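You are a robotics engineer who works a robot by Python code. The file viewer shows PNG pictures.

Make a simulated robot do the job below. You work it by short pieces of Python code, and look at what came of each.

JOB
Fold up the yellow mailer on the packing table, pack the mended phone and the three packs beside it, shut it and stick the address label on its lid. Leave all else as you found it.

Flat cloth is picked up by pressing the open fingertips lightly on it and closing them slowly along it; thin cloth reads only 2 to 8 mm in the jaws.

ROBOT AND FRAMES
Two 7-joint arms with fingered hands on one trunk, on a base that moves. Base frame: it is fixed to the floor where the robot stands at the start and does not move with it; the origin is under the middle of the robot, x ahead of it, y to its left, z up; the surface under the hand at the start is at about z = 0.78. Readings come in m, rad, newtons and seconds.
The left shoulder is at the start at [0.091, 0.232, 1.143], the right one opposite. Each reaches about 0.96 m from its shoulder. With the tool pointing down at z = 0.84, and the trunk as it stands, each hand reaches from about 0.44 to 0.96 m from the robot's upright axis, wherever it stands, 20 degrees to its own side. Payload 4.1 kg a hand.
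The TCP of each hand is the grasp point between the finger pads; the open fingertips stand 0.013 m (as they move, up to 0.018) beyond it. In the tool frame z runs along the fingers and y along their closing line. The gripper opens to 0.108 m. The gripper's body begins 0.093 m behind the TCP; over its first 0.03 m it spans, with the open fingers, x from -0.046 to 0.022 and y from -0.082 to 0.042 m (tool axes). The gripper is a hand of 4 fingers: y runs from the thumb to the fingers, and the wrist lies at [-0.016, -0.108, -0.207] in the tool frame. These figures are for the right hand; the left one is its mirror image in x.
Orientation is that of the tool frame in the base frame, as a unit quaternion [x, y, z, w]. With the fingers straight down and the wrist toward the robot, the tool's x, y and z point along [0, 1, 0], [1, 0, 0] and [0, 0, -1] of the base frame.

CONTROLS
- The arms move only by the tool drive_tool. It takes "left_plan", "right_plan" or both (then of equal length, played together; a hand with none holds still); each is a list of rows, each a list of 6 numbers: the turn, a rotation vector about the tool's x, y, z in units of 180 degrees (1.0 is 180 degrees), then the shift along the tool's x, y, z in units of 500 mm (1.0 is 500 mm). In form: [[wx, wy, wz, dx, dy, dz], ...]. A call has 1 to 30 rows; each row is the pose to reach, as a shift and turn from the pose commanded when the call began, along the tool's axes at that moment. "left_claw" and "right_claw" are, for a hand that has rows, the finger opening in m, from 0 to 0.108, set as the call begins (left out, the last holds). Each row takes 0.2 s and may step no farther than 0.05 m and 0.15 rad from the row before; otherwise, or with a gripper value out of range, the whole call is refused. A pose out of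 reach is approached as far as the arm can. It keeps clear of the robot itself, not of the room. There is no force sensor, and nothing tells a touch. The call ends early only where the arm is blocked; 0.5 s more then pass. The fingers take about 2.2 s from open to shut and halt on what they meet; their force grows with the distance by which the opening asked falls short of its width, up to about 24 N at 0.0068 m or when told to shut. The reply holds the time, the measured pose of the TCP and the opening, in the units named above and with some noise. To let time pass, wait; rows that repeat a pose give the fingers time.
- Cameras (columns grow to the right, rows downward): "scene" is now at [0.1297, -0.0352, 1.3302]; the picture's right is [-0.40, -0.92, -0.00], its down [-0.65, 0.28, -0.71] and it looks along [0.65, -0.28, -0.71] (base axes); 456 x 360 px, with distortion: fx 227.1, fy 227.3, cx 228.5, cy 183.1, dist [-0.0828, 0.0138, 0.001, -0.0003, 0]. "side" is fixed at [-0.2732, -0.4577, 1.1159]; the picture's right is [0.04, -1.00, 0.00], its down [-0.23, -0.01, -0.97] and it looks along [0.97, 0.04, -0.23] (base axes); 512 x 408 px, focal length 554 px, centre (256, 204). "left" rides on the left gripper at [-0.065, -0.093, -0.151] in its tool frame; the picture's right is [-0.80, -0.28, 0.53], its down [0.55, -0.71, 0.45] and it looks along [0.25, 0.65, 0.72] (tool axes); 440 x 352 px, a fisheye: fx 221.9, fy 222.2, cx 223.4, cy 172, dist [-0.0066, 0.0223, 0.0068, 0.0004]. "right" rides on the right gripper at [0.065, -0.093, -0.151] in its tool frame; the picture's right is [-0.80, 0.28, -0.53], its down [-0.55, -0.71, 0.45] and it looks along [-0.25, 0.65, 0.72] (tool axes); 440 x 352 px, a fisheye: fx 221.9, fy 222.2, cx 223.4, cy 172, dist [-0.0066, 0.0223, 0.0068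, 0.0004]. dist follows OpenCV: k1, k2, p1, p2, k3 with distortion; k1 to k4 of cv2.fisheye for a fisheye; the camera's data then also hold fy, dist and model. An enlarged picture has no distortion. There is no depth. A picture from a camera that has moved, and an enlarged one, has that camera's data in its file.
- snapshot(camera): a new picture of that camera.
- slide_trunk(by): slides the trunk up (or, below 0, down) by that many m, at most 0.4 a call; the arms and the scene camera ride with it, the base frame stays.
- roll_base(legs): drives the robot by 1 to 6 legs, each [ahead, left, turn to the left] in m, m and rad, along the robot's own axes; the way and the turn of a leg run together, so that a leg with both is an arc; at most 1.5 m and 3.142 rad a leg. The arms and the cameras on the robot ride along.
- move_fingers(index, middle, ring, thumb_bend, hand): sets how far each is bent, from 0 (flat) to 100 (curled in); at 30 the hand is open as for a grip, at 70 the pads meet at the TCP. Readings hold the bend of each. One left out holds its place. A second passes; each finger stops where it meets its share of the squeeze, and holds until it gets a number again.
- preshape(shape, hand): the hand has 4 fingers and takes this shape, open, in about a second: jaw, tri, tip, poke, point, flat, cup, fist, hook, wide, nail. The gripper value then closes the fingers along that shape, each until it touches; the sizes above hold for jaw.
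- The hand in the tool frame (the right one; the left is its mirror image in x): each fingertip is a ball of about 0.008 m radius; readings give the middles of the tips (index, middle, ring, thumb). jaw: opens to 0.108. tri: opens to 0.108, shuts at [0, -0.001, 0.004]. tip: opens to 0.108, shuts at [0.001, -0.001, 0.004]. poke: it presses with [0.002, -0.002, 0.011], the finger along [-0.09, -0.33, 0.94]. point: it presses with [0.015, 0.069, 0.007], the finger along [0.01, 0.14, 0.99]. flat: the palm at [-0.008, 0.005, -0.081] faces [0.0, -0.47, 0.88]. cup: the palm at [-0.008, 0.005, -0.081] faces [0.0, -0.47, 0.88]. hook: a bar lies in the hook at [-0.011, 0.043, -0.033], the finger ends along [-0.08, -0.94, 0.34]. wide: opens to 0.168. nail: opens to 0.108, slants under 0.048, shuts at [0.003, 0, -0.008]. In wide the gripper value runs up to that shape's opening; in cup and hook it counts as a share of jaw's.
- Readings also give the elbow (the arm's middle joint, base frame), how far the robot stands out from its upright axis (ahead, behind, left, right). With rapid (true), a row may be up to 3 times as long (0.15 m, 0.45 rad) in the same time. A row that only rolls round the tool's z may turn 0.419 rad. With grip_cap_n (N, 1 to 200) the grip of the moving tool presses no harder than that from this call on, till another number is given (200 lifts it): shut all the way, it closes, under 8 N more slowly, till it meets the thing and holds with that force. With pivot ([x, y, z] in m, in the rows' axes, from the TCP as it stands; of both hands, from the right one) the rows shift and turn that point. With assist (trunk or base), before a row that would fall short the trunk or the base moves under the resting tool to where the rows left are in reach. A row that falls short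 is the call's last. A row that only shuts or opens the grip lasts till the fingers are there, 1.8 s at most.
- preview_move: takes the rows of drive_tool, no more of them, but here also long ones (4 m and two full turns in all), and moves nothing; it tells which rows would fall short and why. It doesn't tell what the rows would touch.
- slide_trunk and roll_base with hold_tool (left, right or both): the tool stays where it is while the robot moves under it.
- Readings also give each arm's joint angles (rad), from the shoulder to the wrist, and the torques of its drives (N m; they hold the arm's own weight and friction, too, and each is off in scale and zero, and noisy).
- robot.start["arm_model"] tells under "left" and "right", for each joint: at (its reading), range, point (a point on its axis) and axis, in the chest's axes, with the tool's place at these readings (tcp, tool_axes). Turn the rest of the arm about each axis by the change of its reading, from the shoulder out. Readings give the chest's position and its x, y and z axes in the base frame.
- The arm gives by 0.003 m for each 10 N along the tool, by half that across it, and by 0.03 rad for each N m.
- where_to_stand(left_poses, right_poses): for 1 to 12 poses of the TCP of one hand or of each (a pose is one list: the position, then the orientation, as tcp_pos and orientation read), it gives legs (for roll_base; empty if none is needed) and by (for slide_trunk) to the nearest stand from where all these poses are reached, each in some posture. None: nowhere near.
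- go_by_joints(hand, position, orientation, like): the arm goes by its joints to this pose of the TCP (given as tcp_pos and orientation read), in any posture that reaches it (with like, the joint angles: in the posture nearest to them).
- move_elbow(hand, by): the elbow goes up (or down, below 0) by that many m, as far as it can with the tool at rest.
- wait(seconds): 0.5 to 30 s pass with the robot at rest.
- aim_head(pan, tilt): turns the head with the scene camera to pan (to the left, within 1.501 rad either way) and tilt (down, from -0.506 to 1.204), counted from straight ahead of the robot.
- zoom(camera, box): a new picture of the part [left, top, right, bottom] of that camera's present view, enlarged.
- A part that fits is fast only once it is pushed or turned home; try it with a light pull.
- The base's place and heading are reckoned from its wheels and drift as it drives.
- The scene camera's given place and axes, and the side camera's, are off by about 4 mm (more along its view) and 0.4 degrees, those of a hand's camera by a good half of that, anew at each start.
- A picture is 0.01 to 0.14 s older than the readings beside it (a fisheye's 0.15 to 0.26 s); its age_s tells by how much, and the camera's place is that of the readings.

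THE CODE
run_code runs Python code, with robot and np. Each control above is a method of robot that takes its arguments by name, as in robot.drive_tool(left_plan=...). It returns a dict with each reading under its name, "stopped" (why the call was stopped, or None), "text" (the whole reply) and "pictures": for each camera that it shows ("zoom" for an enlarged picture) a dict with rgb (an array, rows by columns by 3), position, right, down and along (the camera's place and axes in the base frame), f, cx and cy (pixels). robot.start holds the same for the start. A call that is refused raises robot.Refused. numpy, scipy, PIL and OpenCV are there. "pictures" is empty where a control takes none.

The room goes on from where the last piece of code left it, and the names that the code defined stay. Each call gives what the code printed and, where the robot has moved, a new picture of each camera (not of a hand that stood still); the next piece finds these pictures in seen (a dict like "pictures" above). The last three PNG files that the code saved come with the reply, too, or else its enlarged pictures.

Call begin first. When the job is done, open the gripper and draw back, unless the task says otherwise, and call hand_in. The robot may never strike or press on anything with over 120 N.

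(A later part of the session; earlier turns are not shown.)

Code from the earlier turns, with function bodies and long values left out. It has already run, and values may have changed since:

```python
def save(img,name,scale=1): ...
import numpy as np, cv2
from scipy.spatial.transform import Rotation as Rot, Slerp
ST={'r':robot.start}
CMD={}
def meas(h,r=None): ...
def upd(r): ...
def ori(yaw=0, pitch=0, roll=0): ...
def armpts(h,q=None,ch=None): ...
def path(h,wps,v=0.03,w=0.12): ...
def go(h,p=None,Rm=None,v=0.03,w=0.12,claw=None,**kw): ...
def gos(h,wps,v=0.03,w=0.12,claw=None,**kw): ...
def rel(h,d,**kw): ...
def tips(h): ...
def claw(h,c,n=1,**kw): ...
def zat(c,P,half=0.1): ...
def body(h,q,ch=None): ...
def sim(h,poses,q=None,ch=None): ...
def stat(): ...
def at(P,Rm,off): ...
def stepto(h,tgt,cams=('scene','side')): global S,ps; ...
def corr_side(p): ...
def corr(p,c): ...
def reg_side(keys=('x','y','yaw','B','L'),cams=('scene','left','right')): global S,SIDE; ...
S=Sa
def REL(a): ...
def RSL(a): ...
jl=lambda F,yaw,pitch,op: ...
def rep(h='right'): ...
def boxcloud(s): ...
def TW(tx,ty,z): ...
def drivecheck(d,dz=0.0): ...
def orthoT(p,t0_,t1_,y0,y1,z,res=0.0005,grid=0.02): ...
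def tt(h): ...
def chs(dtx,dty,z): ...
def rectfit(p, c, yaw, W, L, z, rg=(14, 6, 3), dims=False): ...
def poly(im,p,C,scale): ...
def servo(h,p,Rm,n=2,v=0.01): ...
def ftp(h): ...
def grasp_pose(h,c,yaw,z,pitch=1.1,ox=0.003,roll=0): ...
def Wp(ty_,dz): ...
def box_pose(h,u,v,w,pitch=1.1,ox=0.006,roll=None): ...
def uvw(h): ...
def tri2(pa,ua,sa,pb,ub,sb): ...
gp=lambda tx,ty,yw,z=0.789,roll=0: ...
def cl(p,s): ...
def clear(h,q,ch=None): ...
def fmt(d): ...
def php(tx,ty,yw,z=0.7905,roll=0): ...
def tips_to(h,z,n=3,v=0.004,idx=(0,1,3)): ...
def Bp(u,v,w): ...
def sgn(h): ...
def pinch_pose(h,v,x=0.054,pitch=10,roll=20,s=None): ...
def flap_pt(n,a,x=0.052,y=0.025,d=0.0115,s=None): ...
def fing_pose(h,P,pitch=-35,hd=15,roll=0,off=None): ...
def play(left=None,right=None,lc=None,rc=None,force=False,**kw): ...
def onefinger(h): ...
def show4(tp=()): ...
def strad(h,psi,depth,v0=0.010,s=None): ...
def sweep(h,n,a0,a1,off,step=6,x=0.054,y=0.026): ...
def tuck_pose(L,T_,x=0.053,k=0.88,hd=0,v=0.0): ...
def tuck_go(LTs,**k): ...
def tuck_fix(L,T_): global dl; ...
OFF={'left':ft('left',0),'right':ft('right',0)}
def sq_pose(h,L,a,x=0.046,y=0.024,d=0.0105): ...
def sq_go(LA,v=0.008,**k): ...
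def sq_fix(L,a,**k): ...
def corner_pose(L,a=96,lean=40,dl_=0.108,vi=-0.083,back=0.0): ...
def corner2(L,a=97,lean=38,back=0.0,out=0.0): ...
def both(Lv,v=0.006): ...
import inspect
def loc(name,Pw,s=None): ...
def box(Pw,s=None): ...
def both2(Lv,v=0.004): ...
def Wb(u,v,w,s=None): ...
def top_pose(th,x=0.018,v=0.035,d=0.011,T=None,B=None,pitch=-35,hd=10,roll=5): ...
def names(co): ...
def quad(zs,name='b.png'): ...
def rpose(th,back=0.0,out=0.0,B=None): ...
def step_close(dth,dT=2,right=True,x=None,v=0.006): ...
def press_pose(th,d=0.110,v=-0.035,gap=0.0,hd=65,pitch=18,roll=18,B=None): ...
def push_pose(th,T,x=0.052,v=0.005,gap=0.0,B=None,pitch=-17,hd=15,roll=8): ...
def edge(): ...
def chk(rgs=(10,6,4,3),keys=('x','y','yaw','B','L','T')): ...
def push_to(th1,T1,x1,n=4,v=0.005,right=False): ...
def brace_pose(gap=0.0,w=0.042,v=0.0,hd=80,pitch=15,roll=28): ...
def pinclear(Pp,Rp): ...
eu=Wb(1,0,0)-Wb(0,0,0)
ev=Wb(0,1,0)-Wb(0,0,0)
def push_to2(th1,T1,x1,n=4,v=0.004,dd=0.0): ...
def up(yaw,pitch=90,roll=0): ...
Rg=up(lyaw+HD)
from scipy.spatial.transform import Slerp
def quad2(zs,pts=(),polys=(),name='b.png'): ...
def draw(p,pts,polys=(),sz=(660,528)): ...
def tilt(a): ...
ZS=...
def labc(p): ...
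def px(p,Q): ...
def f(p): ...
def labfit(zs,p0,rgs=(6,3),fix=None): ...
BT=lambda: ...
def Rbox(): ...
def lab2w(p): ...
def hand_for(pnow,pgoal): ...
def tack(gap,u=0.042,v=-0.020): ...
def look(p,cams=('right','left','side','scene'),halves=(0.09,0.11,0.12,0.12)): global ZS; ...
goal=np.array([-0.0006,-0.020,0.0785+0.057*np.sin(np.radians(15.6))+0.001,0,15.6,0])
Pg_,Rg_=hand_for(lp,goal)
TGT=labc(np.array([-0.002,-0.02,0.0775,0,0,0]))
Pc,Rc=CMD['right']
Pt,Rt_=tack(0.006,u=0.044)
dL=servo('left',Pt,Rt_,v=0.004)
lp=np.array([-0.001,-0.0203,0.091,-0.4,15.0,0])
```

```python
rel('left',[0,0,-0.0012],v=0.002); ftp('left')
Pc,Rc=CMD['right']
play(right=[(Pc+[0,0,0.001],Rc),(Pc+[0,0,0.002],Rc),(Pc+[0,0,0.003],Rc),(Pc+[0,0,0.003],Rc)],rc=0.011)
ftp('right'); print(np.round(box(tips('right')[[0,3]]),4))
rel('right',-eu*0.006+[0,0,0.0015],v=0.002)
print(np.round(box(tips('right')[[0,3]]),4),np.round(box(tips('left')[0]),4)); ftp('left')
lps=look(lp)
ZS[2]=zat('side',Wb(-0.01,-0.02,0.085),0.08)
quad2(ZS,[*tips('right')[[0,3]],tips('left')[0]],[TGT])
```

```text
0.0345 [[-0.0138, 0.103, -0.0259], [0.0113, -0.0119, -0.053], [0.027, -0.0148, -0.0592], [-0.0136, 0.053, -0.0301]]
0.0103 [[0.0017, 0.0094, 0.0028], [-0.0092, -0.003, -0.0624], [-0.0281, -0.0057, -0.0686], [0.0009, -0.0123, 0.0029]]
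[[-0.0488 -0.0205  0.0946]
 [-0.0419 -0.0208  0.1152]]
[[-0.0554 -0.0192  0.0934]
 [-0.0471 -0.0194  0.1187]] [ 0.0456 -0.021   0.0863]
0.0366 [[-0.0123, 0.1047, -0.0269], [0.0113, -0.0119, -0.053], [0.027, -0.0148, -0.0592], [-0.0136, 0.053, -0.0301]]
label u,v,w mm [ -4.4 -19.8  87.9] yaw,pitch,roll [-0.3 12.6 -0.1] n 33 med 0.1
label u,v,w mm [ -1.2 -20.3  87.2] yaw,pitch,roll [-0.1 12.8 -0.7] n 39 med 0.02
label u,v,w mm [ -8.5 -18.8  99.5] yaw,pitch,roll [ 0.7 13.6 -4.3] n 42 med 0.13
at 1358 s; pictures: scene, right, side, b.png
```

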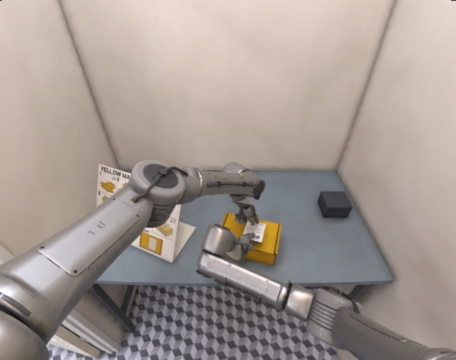

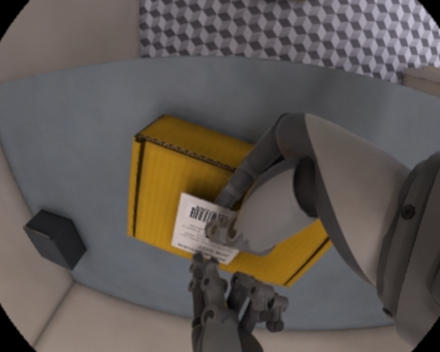

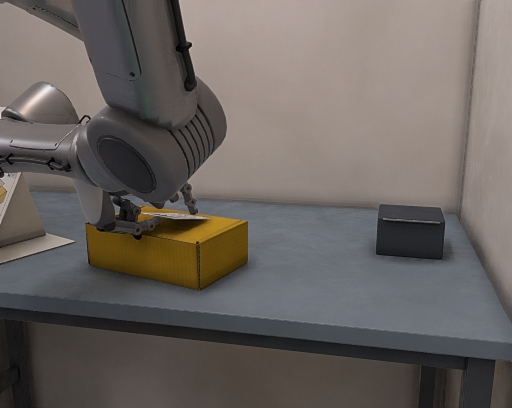

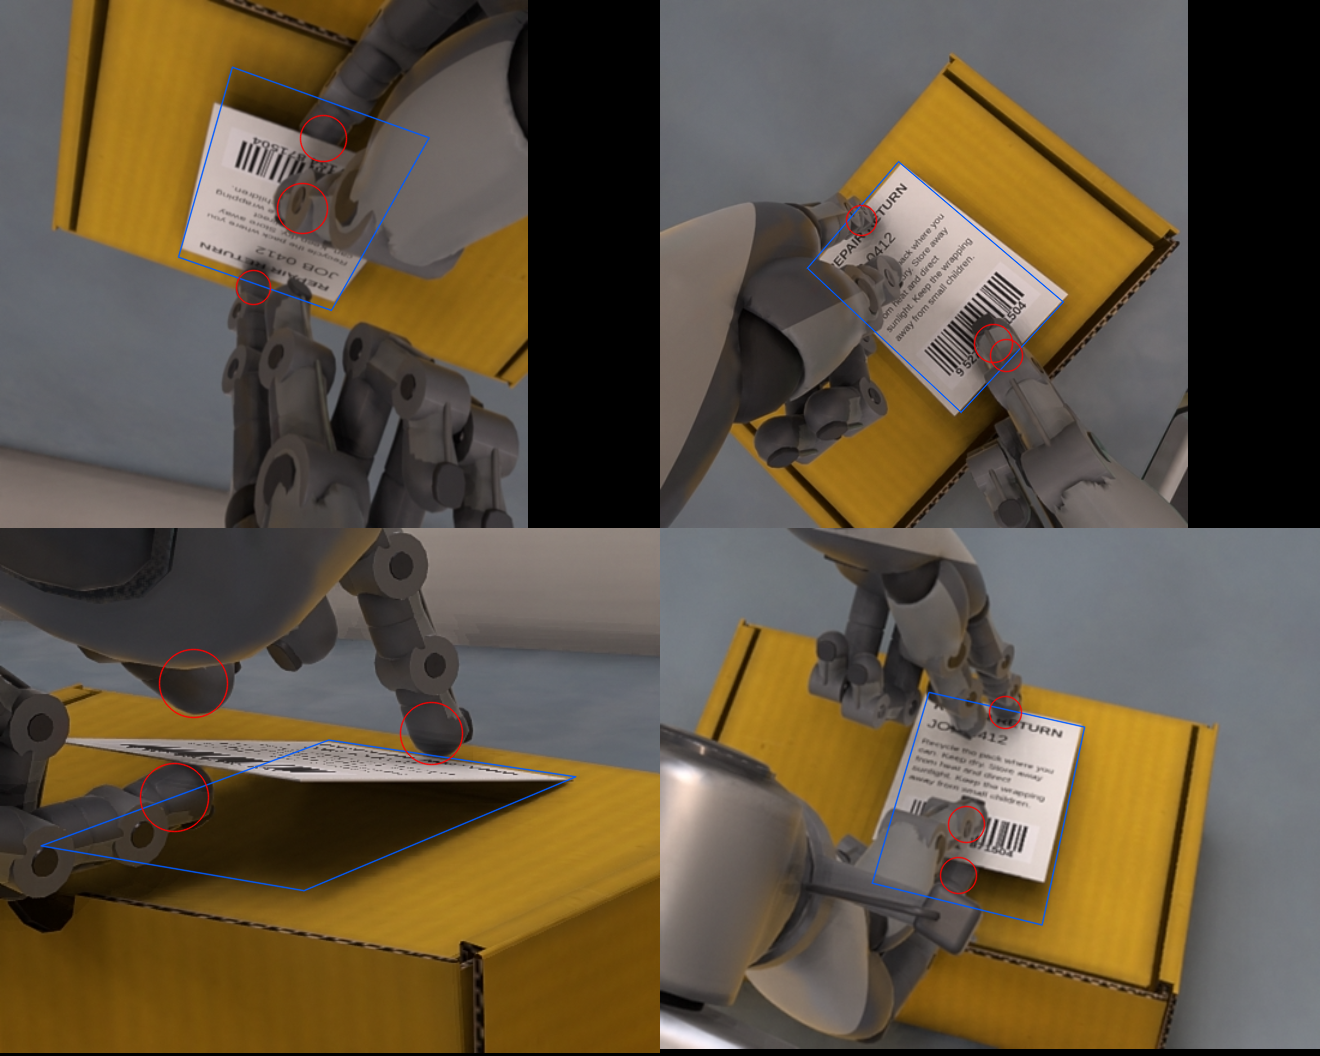

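```python
rel('right',-eu*0.016+[0,0,0.001],v=0.002)
rel('right',-eu*0.03+[0,0,0.012],v=0.008)
print(np.round(box(tips('right')[[0,3]]),4),np.round(box(tips('left')[0]),4)); ftp('left')
lp=np.array([-0.002,-0.0203,0.077,-0.2,0,0])
lps=look(lp)
ZS[2]=zat('side',Wb(-0.01,-0.02,0.08),0.1)
quad2(ZS,[*tips('right')[[0,3]],tips('left')[0]],[TGT])
```

```text
[[-0.1004 -0.0183  0.1063]
 [-0.0921 -0.0185  0.1316]] [ 0.0454 -0.0209  0.0864]
0.0366 [[-0.0123, 0.1047, -0.0269], [0.0113, -0.0119, -0.053], [0.027, -0.0148, -0.0592], [-0.0136, 0.053, -0.0301]]
label u,v,w mm [ -2.2 -20.6  73.9] yaw,pitch,roll [ 0.  -1.9 -0.1] n 46 med 0.06
label u,v,w mm [  0.4 -20.1  72.8] yaw,pitch,roll [ 0.  -0.2 -3.7] n 49 med 0.2
label u,v,w mm [  1.7 -18.8  76.3] yaw,pitch,roll [-0.1 -2.  -0.1] n 47 med 0.19
at 1361 s; pictures: scene, right, side, b.png
```

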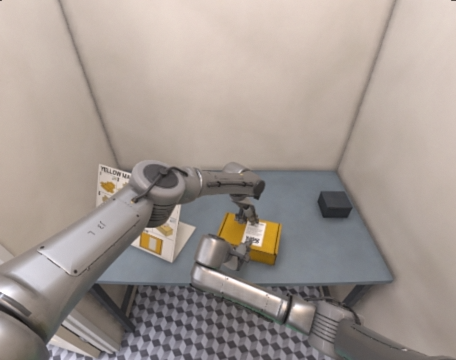

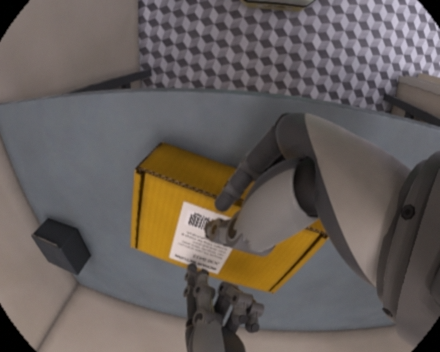

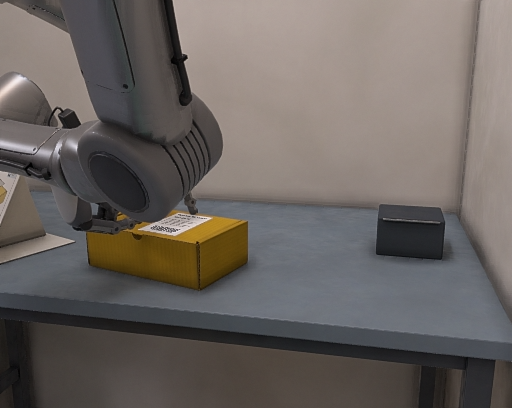

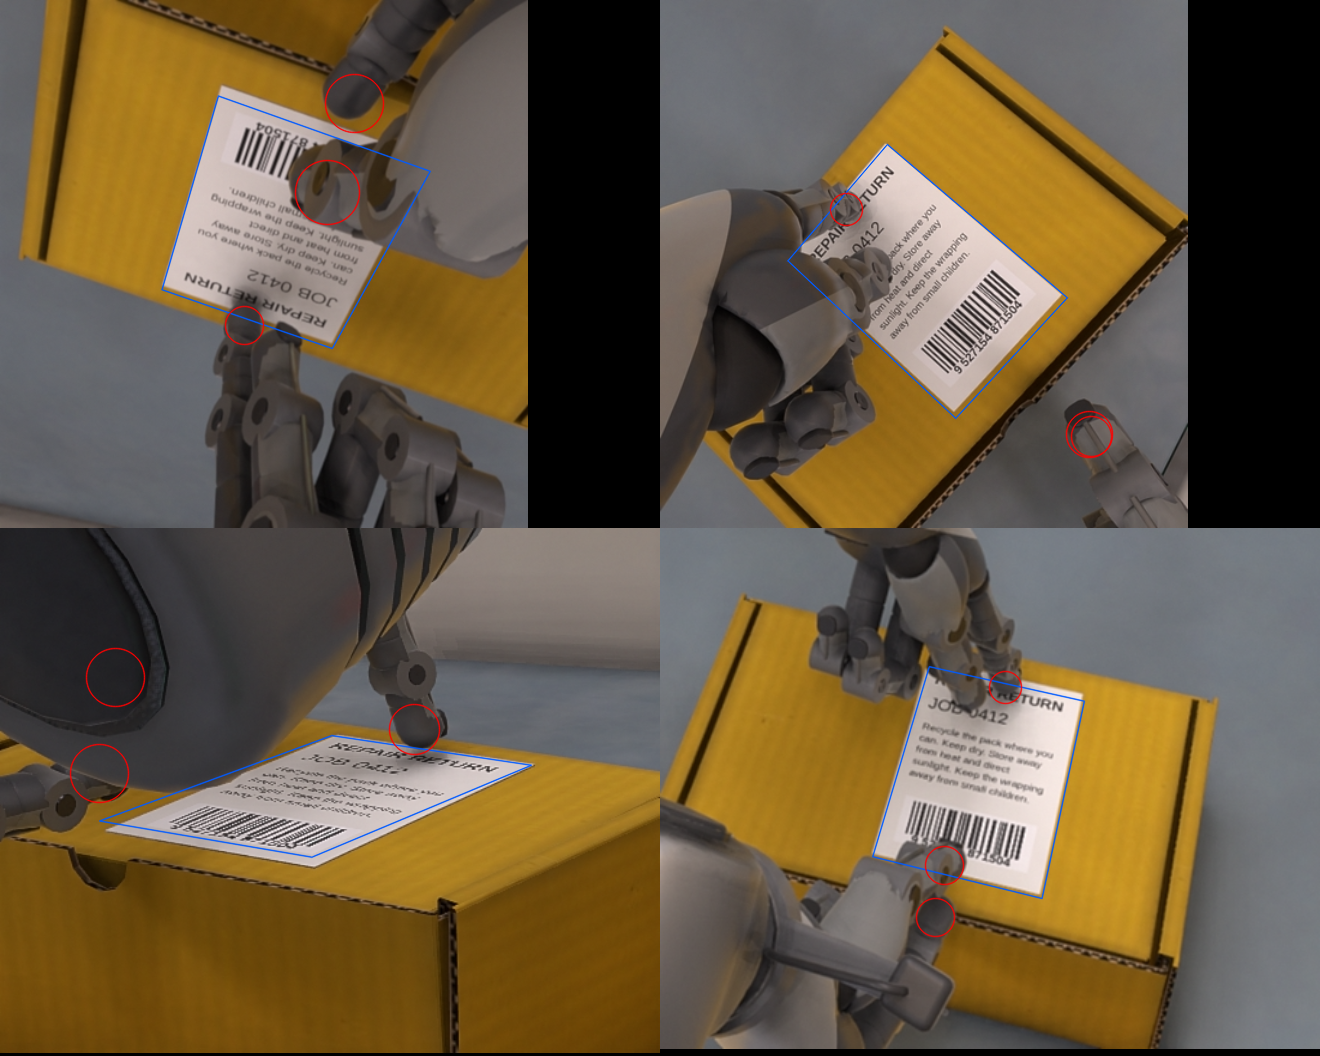

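```python
go('left',*tack(0.03,u=0.044),v=0.008)
Pl,Rl_=fing_pose('left',Wb(0.04,0.09,0.21),pitch=-35,hd=15,roll=8,off=OFF['left'])
go('left',Pl,Rl_,v=0.03)
Pc,Rc=CMD['right']
Rd=ori(S['yaw']+55,8,0)
sl=Slerp([0,1],Rot.from_matrix([Rc,Rd]))
w=[(Pc-eu*0.015+[0,0,0.09],Rc),(TW(0.14,0.37,1.02),Rg),(TW(0.17,0.39,1.03),Slerp([0,1],Rot.from_matrix([Rg,Rd]))(0.5).as_matrix()),(TW(0.17,0.44,1.02),Rd),(Wb(0,-0.02,0.14),Rd)]
d_=sim('right',path('right',w+[(Wb(0.045,0.005,0.08),Rd),(Wb(-0.045,-0.045,0.08),Rd)])[::2]); print(fmt(d_))
Pq2,rq2=body('left',ST['r']['left_joint angles'])
print('arm-arm',min((np.linalg.norm(body('right',q)[0][:,None]-Pq2[None],axis=2)-body('right',q)[1][:,None]-rq2[None]).min() for q in d_['Q']))
stat()
```

```text
err 0.000 lim 0.028 wall 0.140 board 0.216 table 0.122 q6min 1.09 q [ 0.37 -0.13  0.05  1.49  0.32 -1.18 -0.63]
arm-arm 0.1076346437442171
left [ 0.6712 -0.127   1.0322] err [-1.3  1.9  1.9] rot [-0.1  0.1  0.2] fingers 0.0368 q [ 1.61  0.46 -1.83  1.16  2.03 -1.03  0.3 ] elb [0.49 0.11 1.41] clr [0.3  0.1  0.28]
right [ 0.5605 -0.24    0.9033] err [ 0.4  1.2 -3.2] rot [-0.1  0.  -0.3] tip 0.0118 q [ 0.53  0.11 -1.05  1.48 -0.1  -1.78 -1.45] elb [ 0.22 -0.34  1.04] clr [0.34 0.21 0.1 ]
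at 1365 s; pictures: scene, left, side
```

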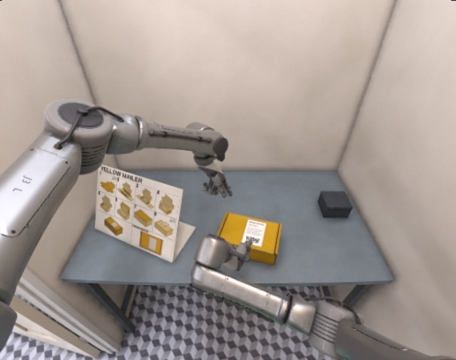

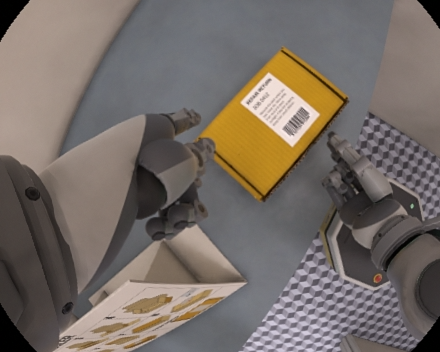

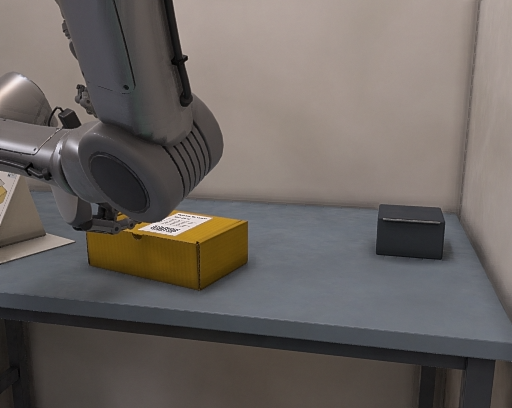

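```python
w=[(Pc-eu*0.01-ev*0.07+[0,0,0.055],Slerp([0,1],Rot.from_matrix([Rc,Rg]))(0.6).as_matrix()),(TW(0.14,0.37,1.01),Rg),(TW(0.17,0.39,1.03),Slerp([0,1],Rot.from_matrix([Rg,Rd]))(0.5).as_matrix()),(TW(0.17,0.44,1.02),Rd),(Wb(0,-0.02,0.14),Rd)]
d_=sim('right',path('right',w)[::2]); print(fmt(d_))
assert d_['lim']>0.12
gos('right',w,v=0.03,w=0.08)
claw('right',0.0,5,grip_cap_n=15)
stat(); ftp('right'); uvw('right')
lps=look(np.array([0,-0.02,0.075,0,-2,0]))
quad2(ZS,[*tips('right')[[0,3]]],[labc(lps[2])])
```

```text
err 0.000 lim 0.217 wall 0.123 board 0.243 table 0.112 q6min 1.34 q [ 0.46 -0.06  0.03  1.59  0.35 -1.34 -0.51]
left [ 0.672  -0.1262  1.0314] err [-0.5  2.7  1.1] rot [-0.   0.1  0.3] fingers 0.0368 q [ 1.61  0.46 -1.83  1.16  2.03 -1.03  0.3 ] elb [0.5  0.11 1.41] clr [0.3  0.1  0.28]
right [ 0.651  -0.2878  0.921 ] err [ 0.7  0.5 -3.1] rot [-0.4  0.4 -0.1] tip 0.0003 q [ 0.46  0.22 -0.38  1.58  0.5  -1.12 -0.15] elb [ 0.21 -0.41  1.05] clr [0.27 0.24 0.21]
0.0003 [[0.0015, 0.0049, 0.004], [-0.0099, -0.004, -0.0618], [-0.0269, -0.0062, -0.0687], [0.0019, -0.0052, 0.0031]]
right 0.0003 [[0.0023, -0.014, 0.1336], [0.0014, -0.0347, 0.1977], [0.0135, -0.047, 0.2043], [-0.0039, -0.0221, 0.1332]]
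label u,v,w mm [  0.8 -20.   76.8] yaw,pitch,roll [ 0.1 -1.5 -0.4] n 56 med 0.16
label u,v,w mm [ -1.6 -20.6  74.2] yaw,pitch,roll [-0.  -1.2  0.3] n 49 med 0.02
label u,v,w mm [  1.5 -18.8  76.5] yaw,pitch,roll [ 0.  -1.9  0. ] n 53 med 0.15
at 1378 s; pictures: scene, right, side, b.png
```

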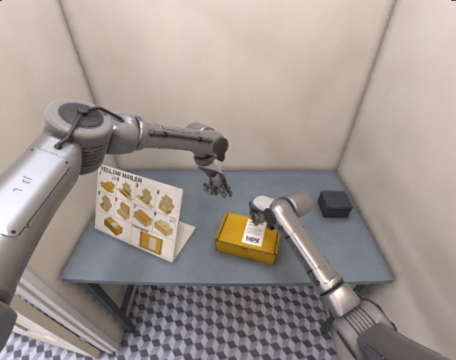

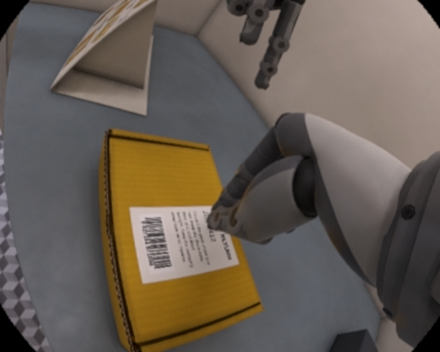

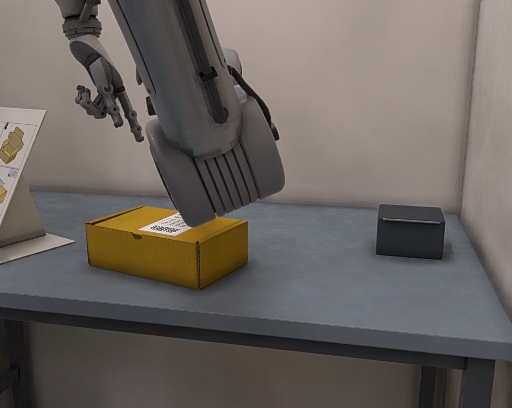

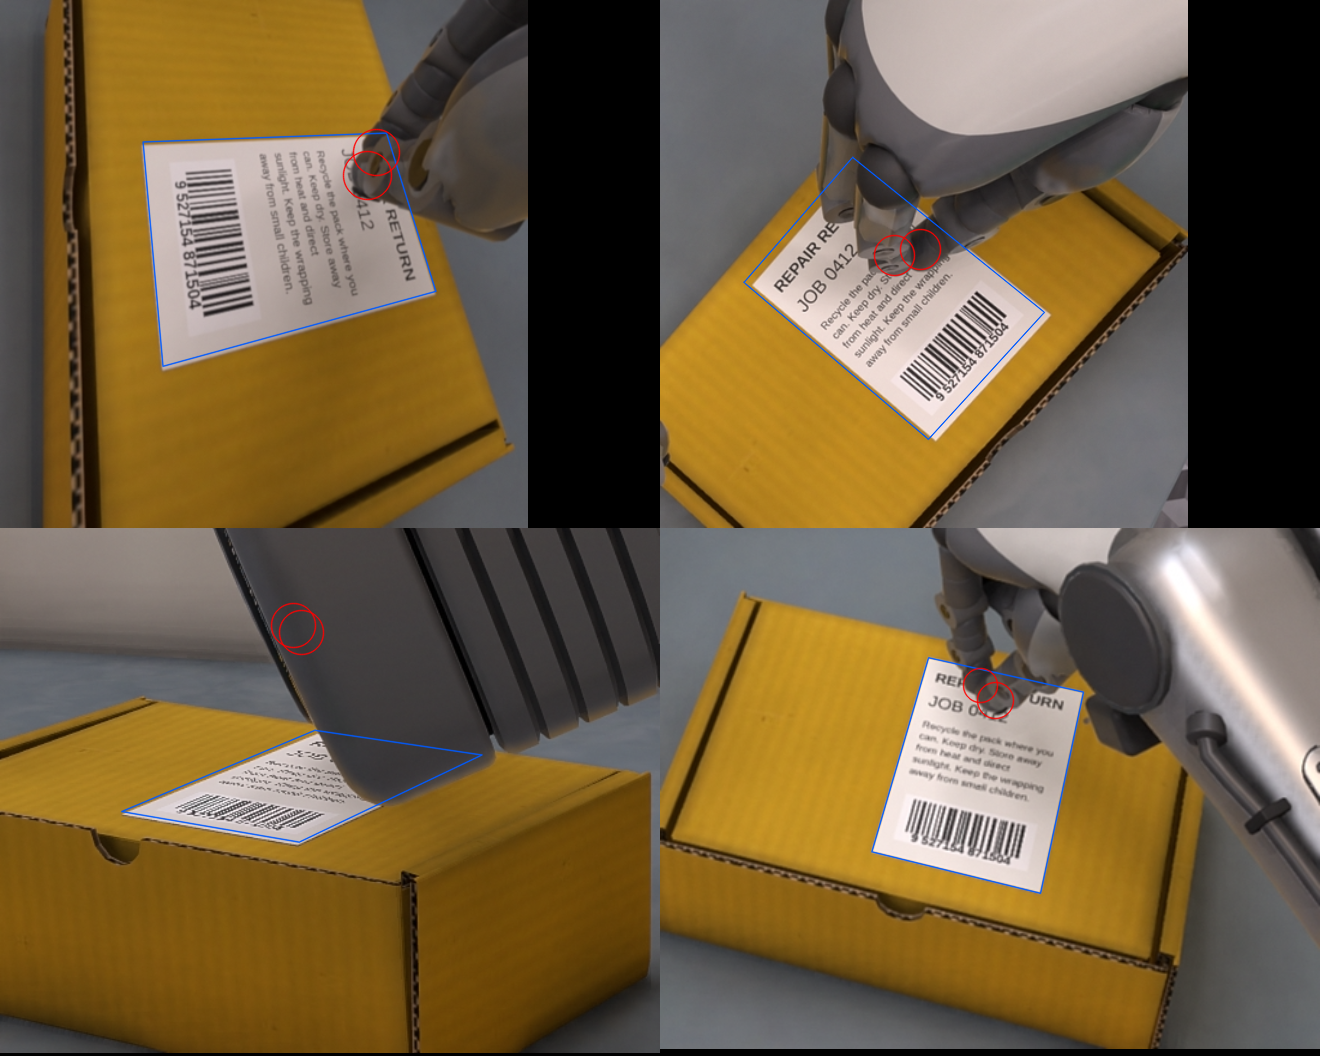

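```python
print([k for k in ST['r'] if 'right' in k])
TK=[k for k in ST['r'] if 'right' in k and 'torq' in k][0]
def jac(q):
    q=np.array(q,float); J=np.zeros((3,7)); 
    return q
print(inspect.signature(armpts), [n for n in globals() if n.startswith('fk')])
def ppose(u,v,w): return at(Wb(u,v,w),Rd,np.array([0.0017,0,0.0036]))
dR=servo('right',*ppose(0,-0.02,0.090),v=0.008); print(dR)
t0=np.array(ST['r'][TK])
for w_ in (0.086,0.084,0.082,0.080,0.078):
    go('right',ppose(0,-0.02,w_)[0]+dR,Rd,v=0.002)
    print(w_,np.round(box(tips('right')[[0,3]])[:,2],4),'tcp err',np.round((meas('right')[0]-CMD['right'][0]+dR)*1000,1),np.round(np.array(ST['r'][TK])-t0,2))
quad([zat('right',Wb(-0.02,-0.02,0.075),0.08),zat('left',Wb(-0.02,-0.02,0.075),0.11),zat('side',Wb(-0.04,0,0.06),0.13),zat('scene',Wb(0,0,0.075),0.13)])
```

```text
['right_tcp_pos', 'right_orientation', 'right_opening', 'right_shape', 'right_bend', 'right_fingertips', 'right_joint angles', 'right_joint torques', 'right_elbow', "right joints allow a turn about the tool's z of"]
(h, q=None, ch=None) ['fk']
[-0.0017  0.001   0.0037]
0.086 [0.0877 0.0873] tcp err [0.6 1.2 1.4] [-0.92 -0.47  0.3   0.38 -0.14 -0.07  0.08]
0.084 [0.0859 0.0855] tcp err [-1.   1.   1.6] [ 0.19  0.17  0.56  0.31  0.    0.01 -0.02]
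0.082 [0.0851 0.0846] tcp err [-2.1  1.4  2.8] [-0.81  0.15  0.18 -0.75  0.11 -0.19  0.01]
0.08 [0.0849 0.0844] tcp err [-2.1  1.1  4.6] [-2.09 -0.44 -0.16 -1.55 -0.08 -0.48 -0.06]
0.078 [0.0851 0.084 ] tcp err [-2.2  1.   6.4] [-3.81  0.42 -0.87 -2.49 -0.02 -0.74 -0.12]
at 1385 s; pictures: scene, right, side, b.png
```

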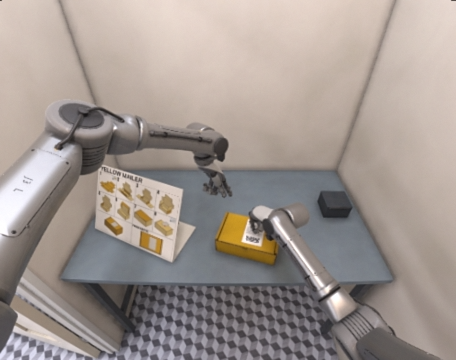

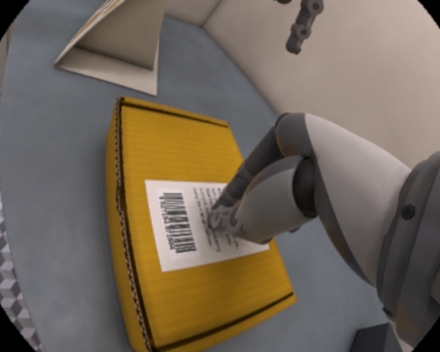

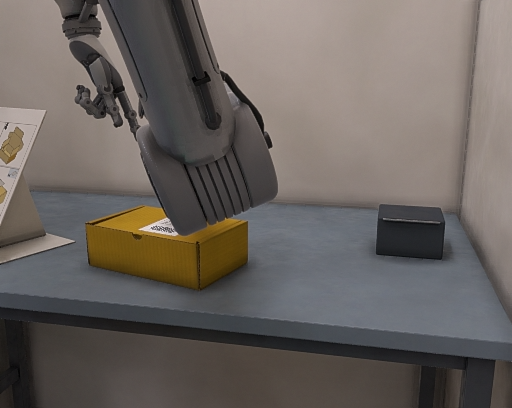

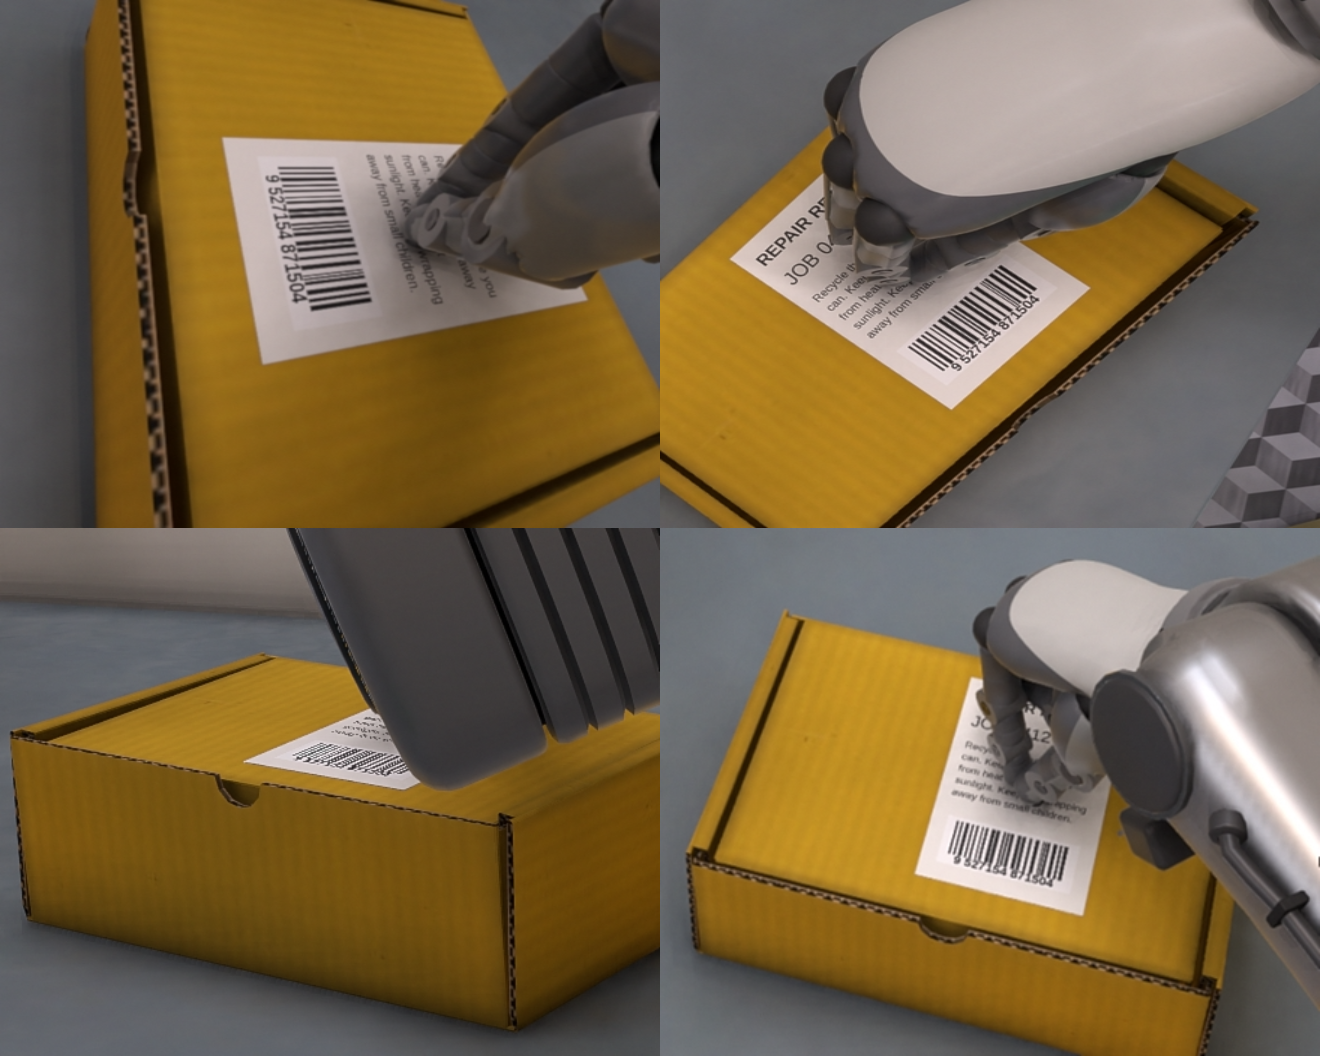

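```python
go('right',ppose(0,-0.02,0.0765)[0]+dR,Rd,v=0.002); upd(robot.wait(seconds=1.5))
print('mid',np.round(np.array(ST['r'][TK])-t0,2))
go('right',ppose(0,-0.02,0.097)[0]+dR,Rd,v=0.006)
for u_,v_ in ((0.042,-0.02),(0.042,0.004),(0.0,0.004),(-0.042,0.004),(-0.042,-0.02),(-0.042,-0.044),(0,-0.044),(0.042,-0.044)):
    wc=0.0847+0.047*u_
    go('right',ppose(u_,v_,0.097)[0]+dR,Rd,v=0.02)
    dR=servo('right',*ppose(u_,v_,wc+0.007),n=1,v=0.006); t1=np.array(ST['r'][TK])
    go('right',ppose(u_,v_,wc-0.0065)[0]+dR,Rd,v=0.003); upd(robot.wait(seconds=1))
    print(u_,v_,np.round(box(tips('right')[[0,3]].mean(0)),4),'F~%.1f'%(-(ST['r'][TK][3]-t1[3])/0.42))
    go('right',ppose(u_,v_,0.097)[0]+dR,Rd,v=0.006)
go('right',*ppose(0.02,-0.10,0.16),v=0.02)
lps=look(np.array([0,-0.02,0.074,0,-2.5,0]))
quad2(ZS,[],[])
```

```text
mid [-5.5  -0.28 -1.59 -4.19  0.01 -0.9  -0.16]
0.042 -0.02 [ 0.0431 -0.0193  0.0858] F~6.7
0.042 0.004 [0.0406 0.0055 0.0851] F~7.7
0.0 0.004 [-0.0005  0.0049  0.0839] F~9.1
-0.042 0.004 [-0.0412  0.0048  0.082 ] F~9.6
-0.042 -0.02 [-0.0416 -0.0189  0.0836] F~9.0
-0.042 -0.044 [-0.0384 -0.0432  0.0835] F~8.7
0 -0.044 [ 0.0009 -0.0419  0.0845] F~5.5
0.042 -0.044 [ 0.0441 -0.0444  0.0851] F~5.9
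label u,v,w mm [ -0.2 -18.2  75.1] yaw,pitch,roll [ 0.2 -1.6 -0. ] n 64 med 0.23
label u,v,w mm [  0.7 -18.9  72.4] yaw,pitch,roll [ 0.1 -2.  -0.1] n 64 med 0.01
label u,v,w mm [  2.2 -18.6  75.7] yaw,pitch,roll [ 0.  -2.1  0.1] n 64 med 0.23
at 1442 s; pictures: scene, right, side, b.png
```

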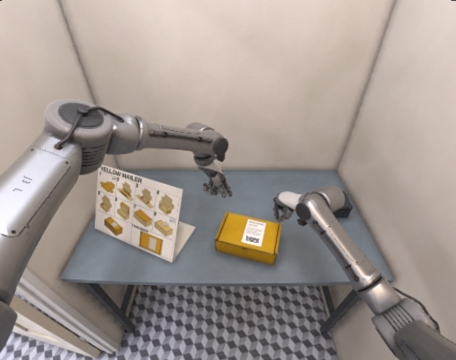

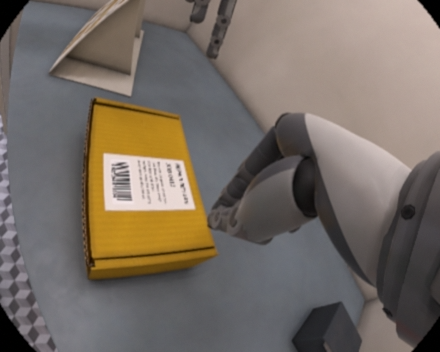

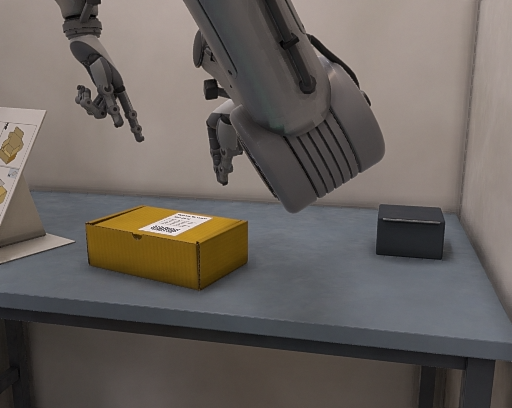

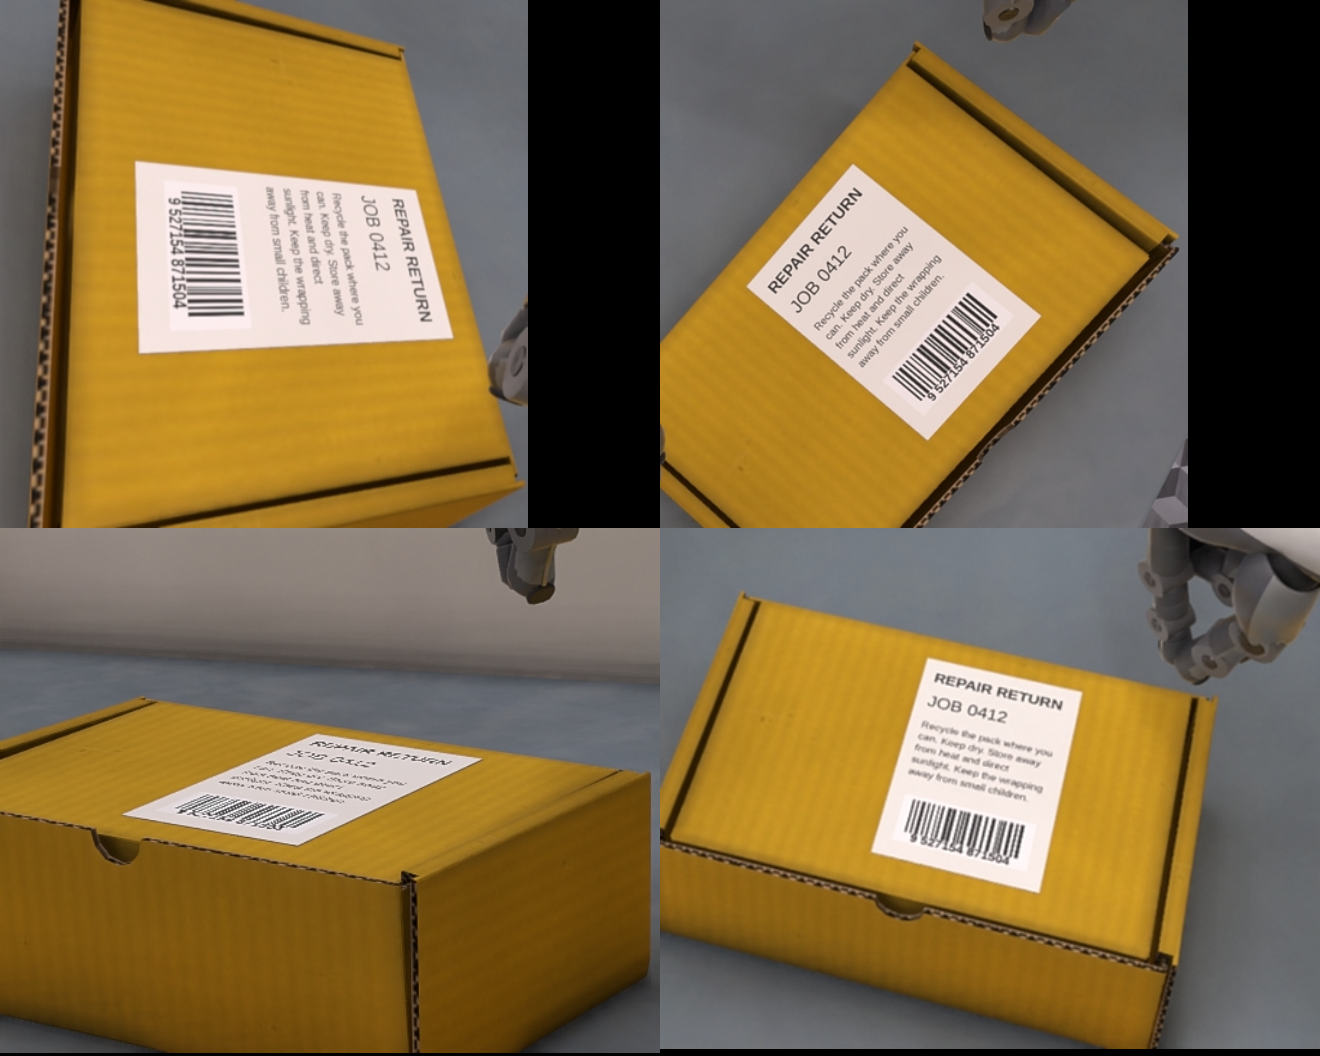

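```python
def ref():
    z=zat('left',Wb(0,-0.02,0.075),0.13); z2=zat('scene',Wb(0,-0.02,0.075),0.14); return z,z2
A0=ref()
u_,v_=0.035,-0.03; wc=0.0847+0.047*u_
go('right',ppose(u_,v_,0.10)[0]+dR,Rd,v=0.02)
dR=servo('right',*ppose(u_,v_,wc+0.007),n=1,v=0.006); t1=np.array(ST['r'][TK])
go('right',ppose(u_,v_,wc-0.003)[0]+dR,Rd,v=0.002)
print('F~%.1f'%(-(ST['r'][TK][3]-t1[3])/0.42),np.round(box(tips('right')[[0,3]].mean(0)),4))
go('right',ppose(u_,v_+0.010,wc-0.003)[0]+dR,Rd,v=0.0015)
print('F~%.1f'%(-(ST['r'][TK][3]-t1[3])/0.42),np.round(box(tips('right')[[0,3]].mean(0)),4))
go('right',ppose(u_,v_+0.010,0.10)[0]+dR,Rd,v=0.006)
go('right',*ppose(0.02,-0.10,0.16),v=0.02)
A1=ref()
lps=look(np.array([0,-0.018,0.074,0,-2,0]))
ims=[]
for a,b in zip(A0,A1):
    ga=cv2.cvtColor(a['rgb'],cv2.COLOR_RGB2GRAY); gb=cv2.cvtColor(b['rgb'],cv2.COLOR_RGB2GRAY)
    im=np.dstack([ga,gb,gb]); ims.append(cv2.resize(im,(int(im.shape[1]*640/im.shape[0]),640)))
save(np.hstack(ims),'b.png')
```

```text
F~2.7 [ 0.0316 -0.0287  0.085 ]
F~2.6 [ 0.0326 -0.0201  0.0863]
label u,v,w mm [ -0.5 -20.4  76.1] yaw,pitch,roll [ 0.2 -1.6  0. ] n 64 med 0.23
label u,v,w mm [  0.6 -19.   72.6] yaw,pitch,roll [ 0.1 -1.8  0.1] n 64 med 0.01
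label u,v,w mm [  2.6 -18.1  75. ] yaw,pitch,roll [ 0.  -2.1 -0.1] n 64 med 0.15
at 1451 s; pictures: scene, side, b.png
```

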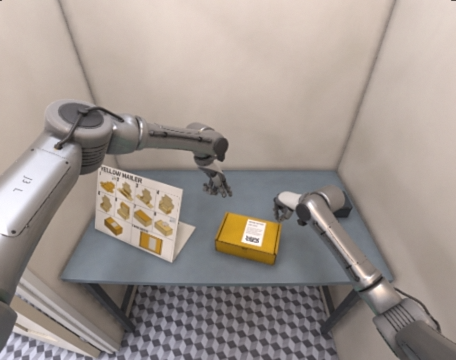

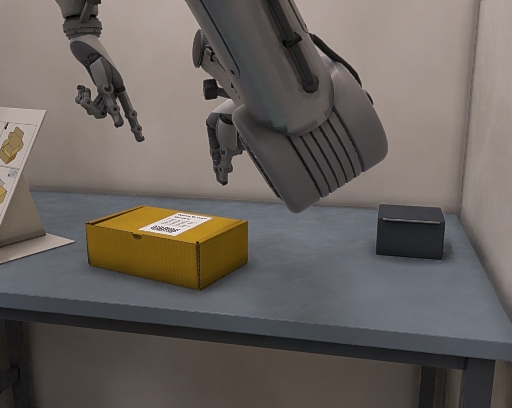

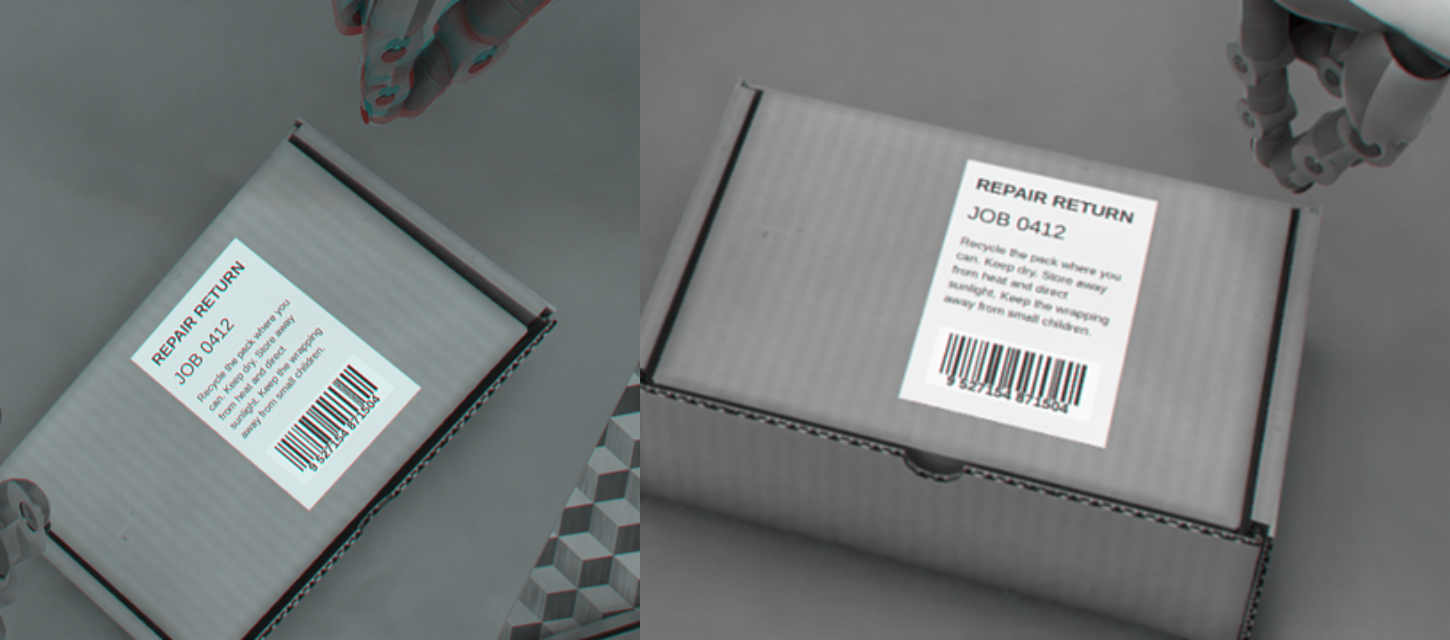

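```python
for u_,v_ in ((0.03,-0.02),(-0.03,-0.02),(0.0,-0.02)):
    wc=0.0847+0.047*u_
    go('right',ppose(u_,v_,0.099)[0]+dR,Rd,v=0.02)
    dR=servo('right',*ppose(u_,v_,wc+0.007),n=1,v=0.006); t1=np.array(ST['r'][TK])
    go('right',ppose(u_,v_,wc-0.007)[0]+dR,Rd,v=0.003)
    for i in range(3):
        F_=-(ST['r'][TK][3]-t1[3])/0.42
        if F_>12: break
        rel('right',[0,0,-0.0015],v=0.002)
    upd(robot.wait(seconds=2))
    print(u_,v_,np.round(box(tips('right')[[0,3]].mean(0)),4),'F~%.1f'%(-(ST['r'][TK][3]-t1[3])/0.42))
    go('right',ppose(u_,v_,0.099)[0]+dR,Rd,v=0.005)
go('right',*ppose(0.02,-0.10,0.16),v=0.02)
lps=look(np.array([0,-0.019,0.074,0,-2,0]))
quad([zat('right',Wb(-0.03,-0.04,0.07),0.11),zat('left',Wb(-0.0,-0.0,0.075),0.15),zat('side',Wb(-0.02,0,0.05),0.15),zat('scene',Wb(0,0,0.06),0.16)])
```

```text
0.03 -0.02 [ 0.0312 -0.018   0.0844] F~15.9
-0.03 -0.02 [-0.0287 -0.0185  0.0827] F~11.7
0.0 -0.02 [ 0.0008 -0.0193  0.0837] F~13.7
label u,v,w mm [  0.4 -19.7  76.1] yaw,pitch,roll [ 0.  -1.8  0.1] n 64 med 0.24
label u,v,w mm [  0.8 -19.   72.4] yaw,pitch,roll [ 0.  -1.6  0. ] n 64 med 0.02
label u,v,w mm [  2.7 -18.2  75.1] yaw,pitch,roll [ 0.1 -2.2  0.1] n 64 med 0.2
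at 1480 s; pictures: scene, side, b.png
```

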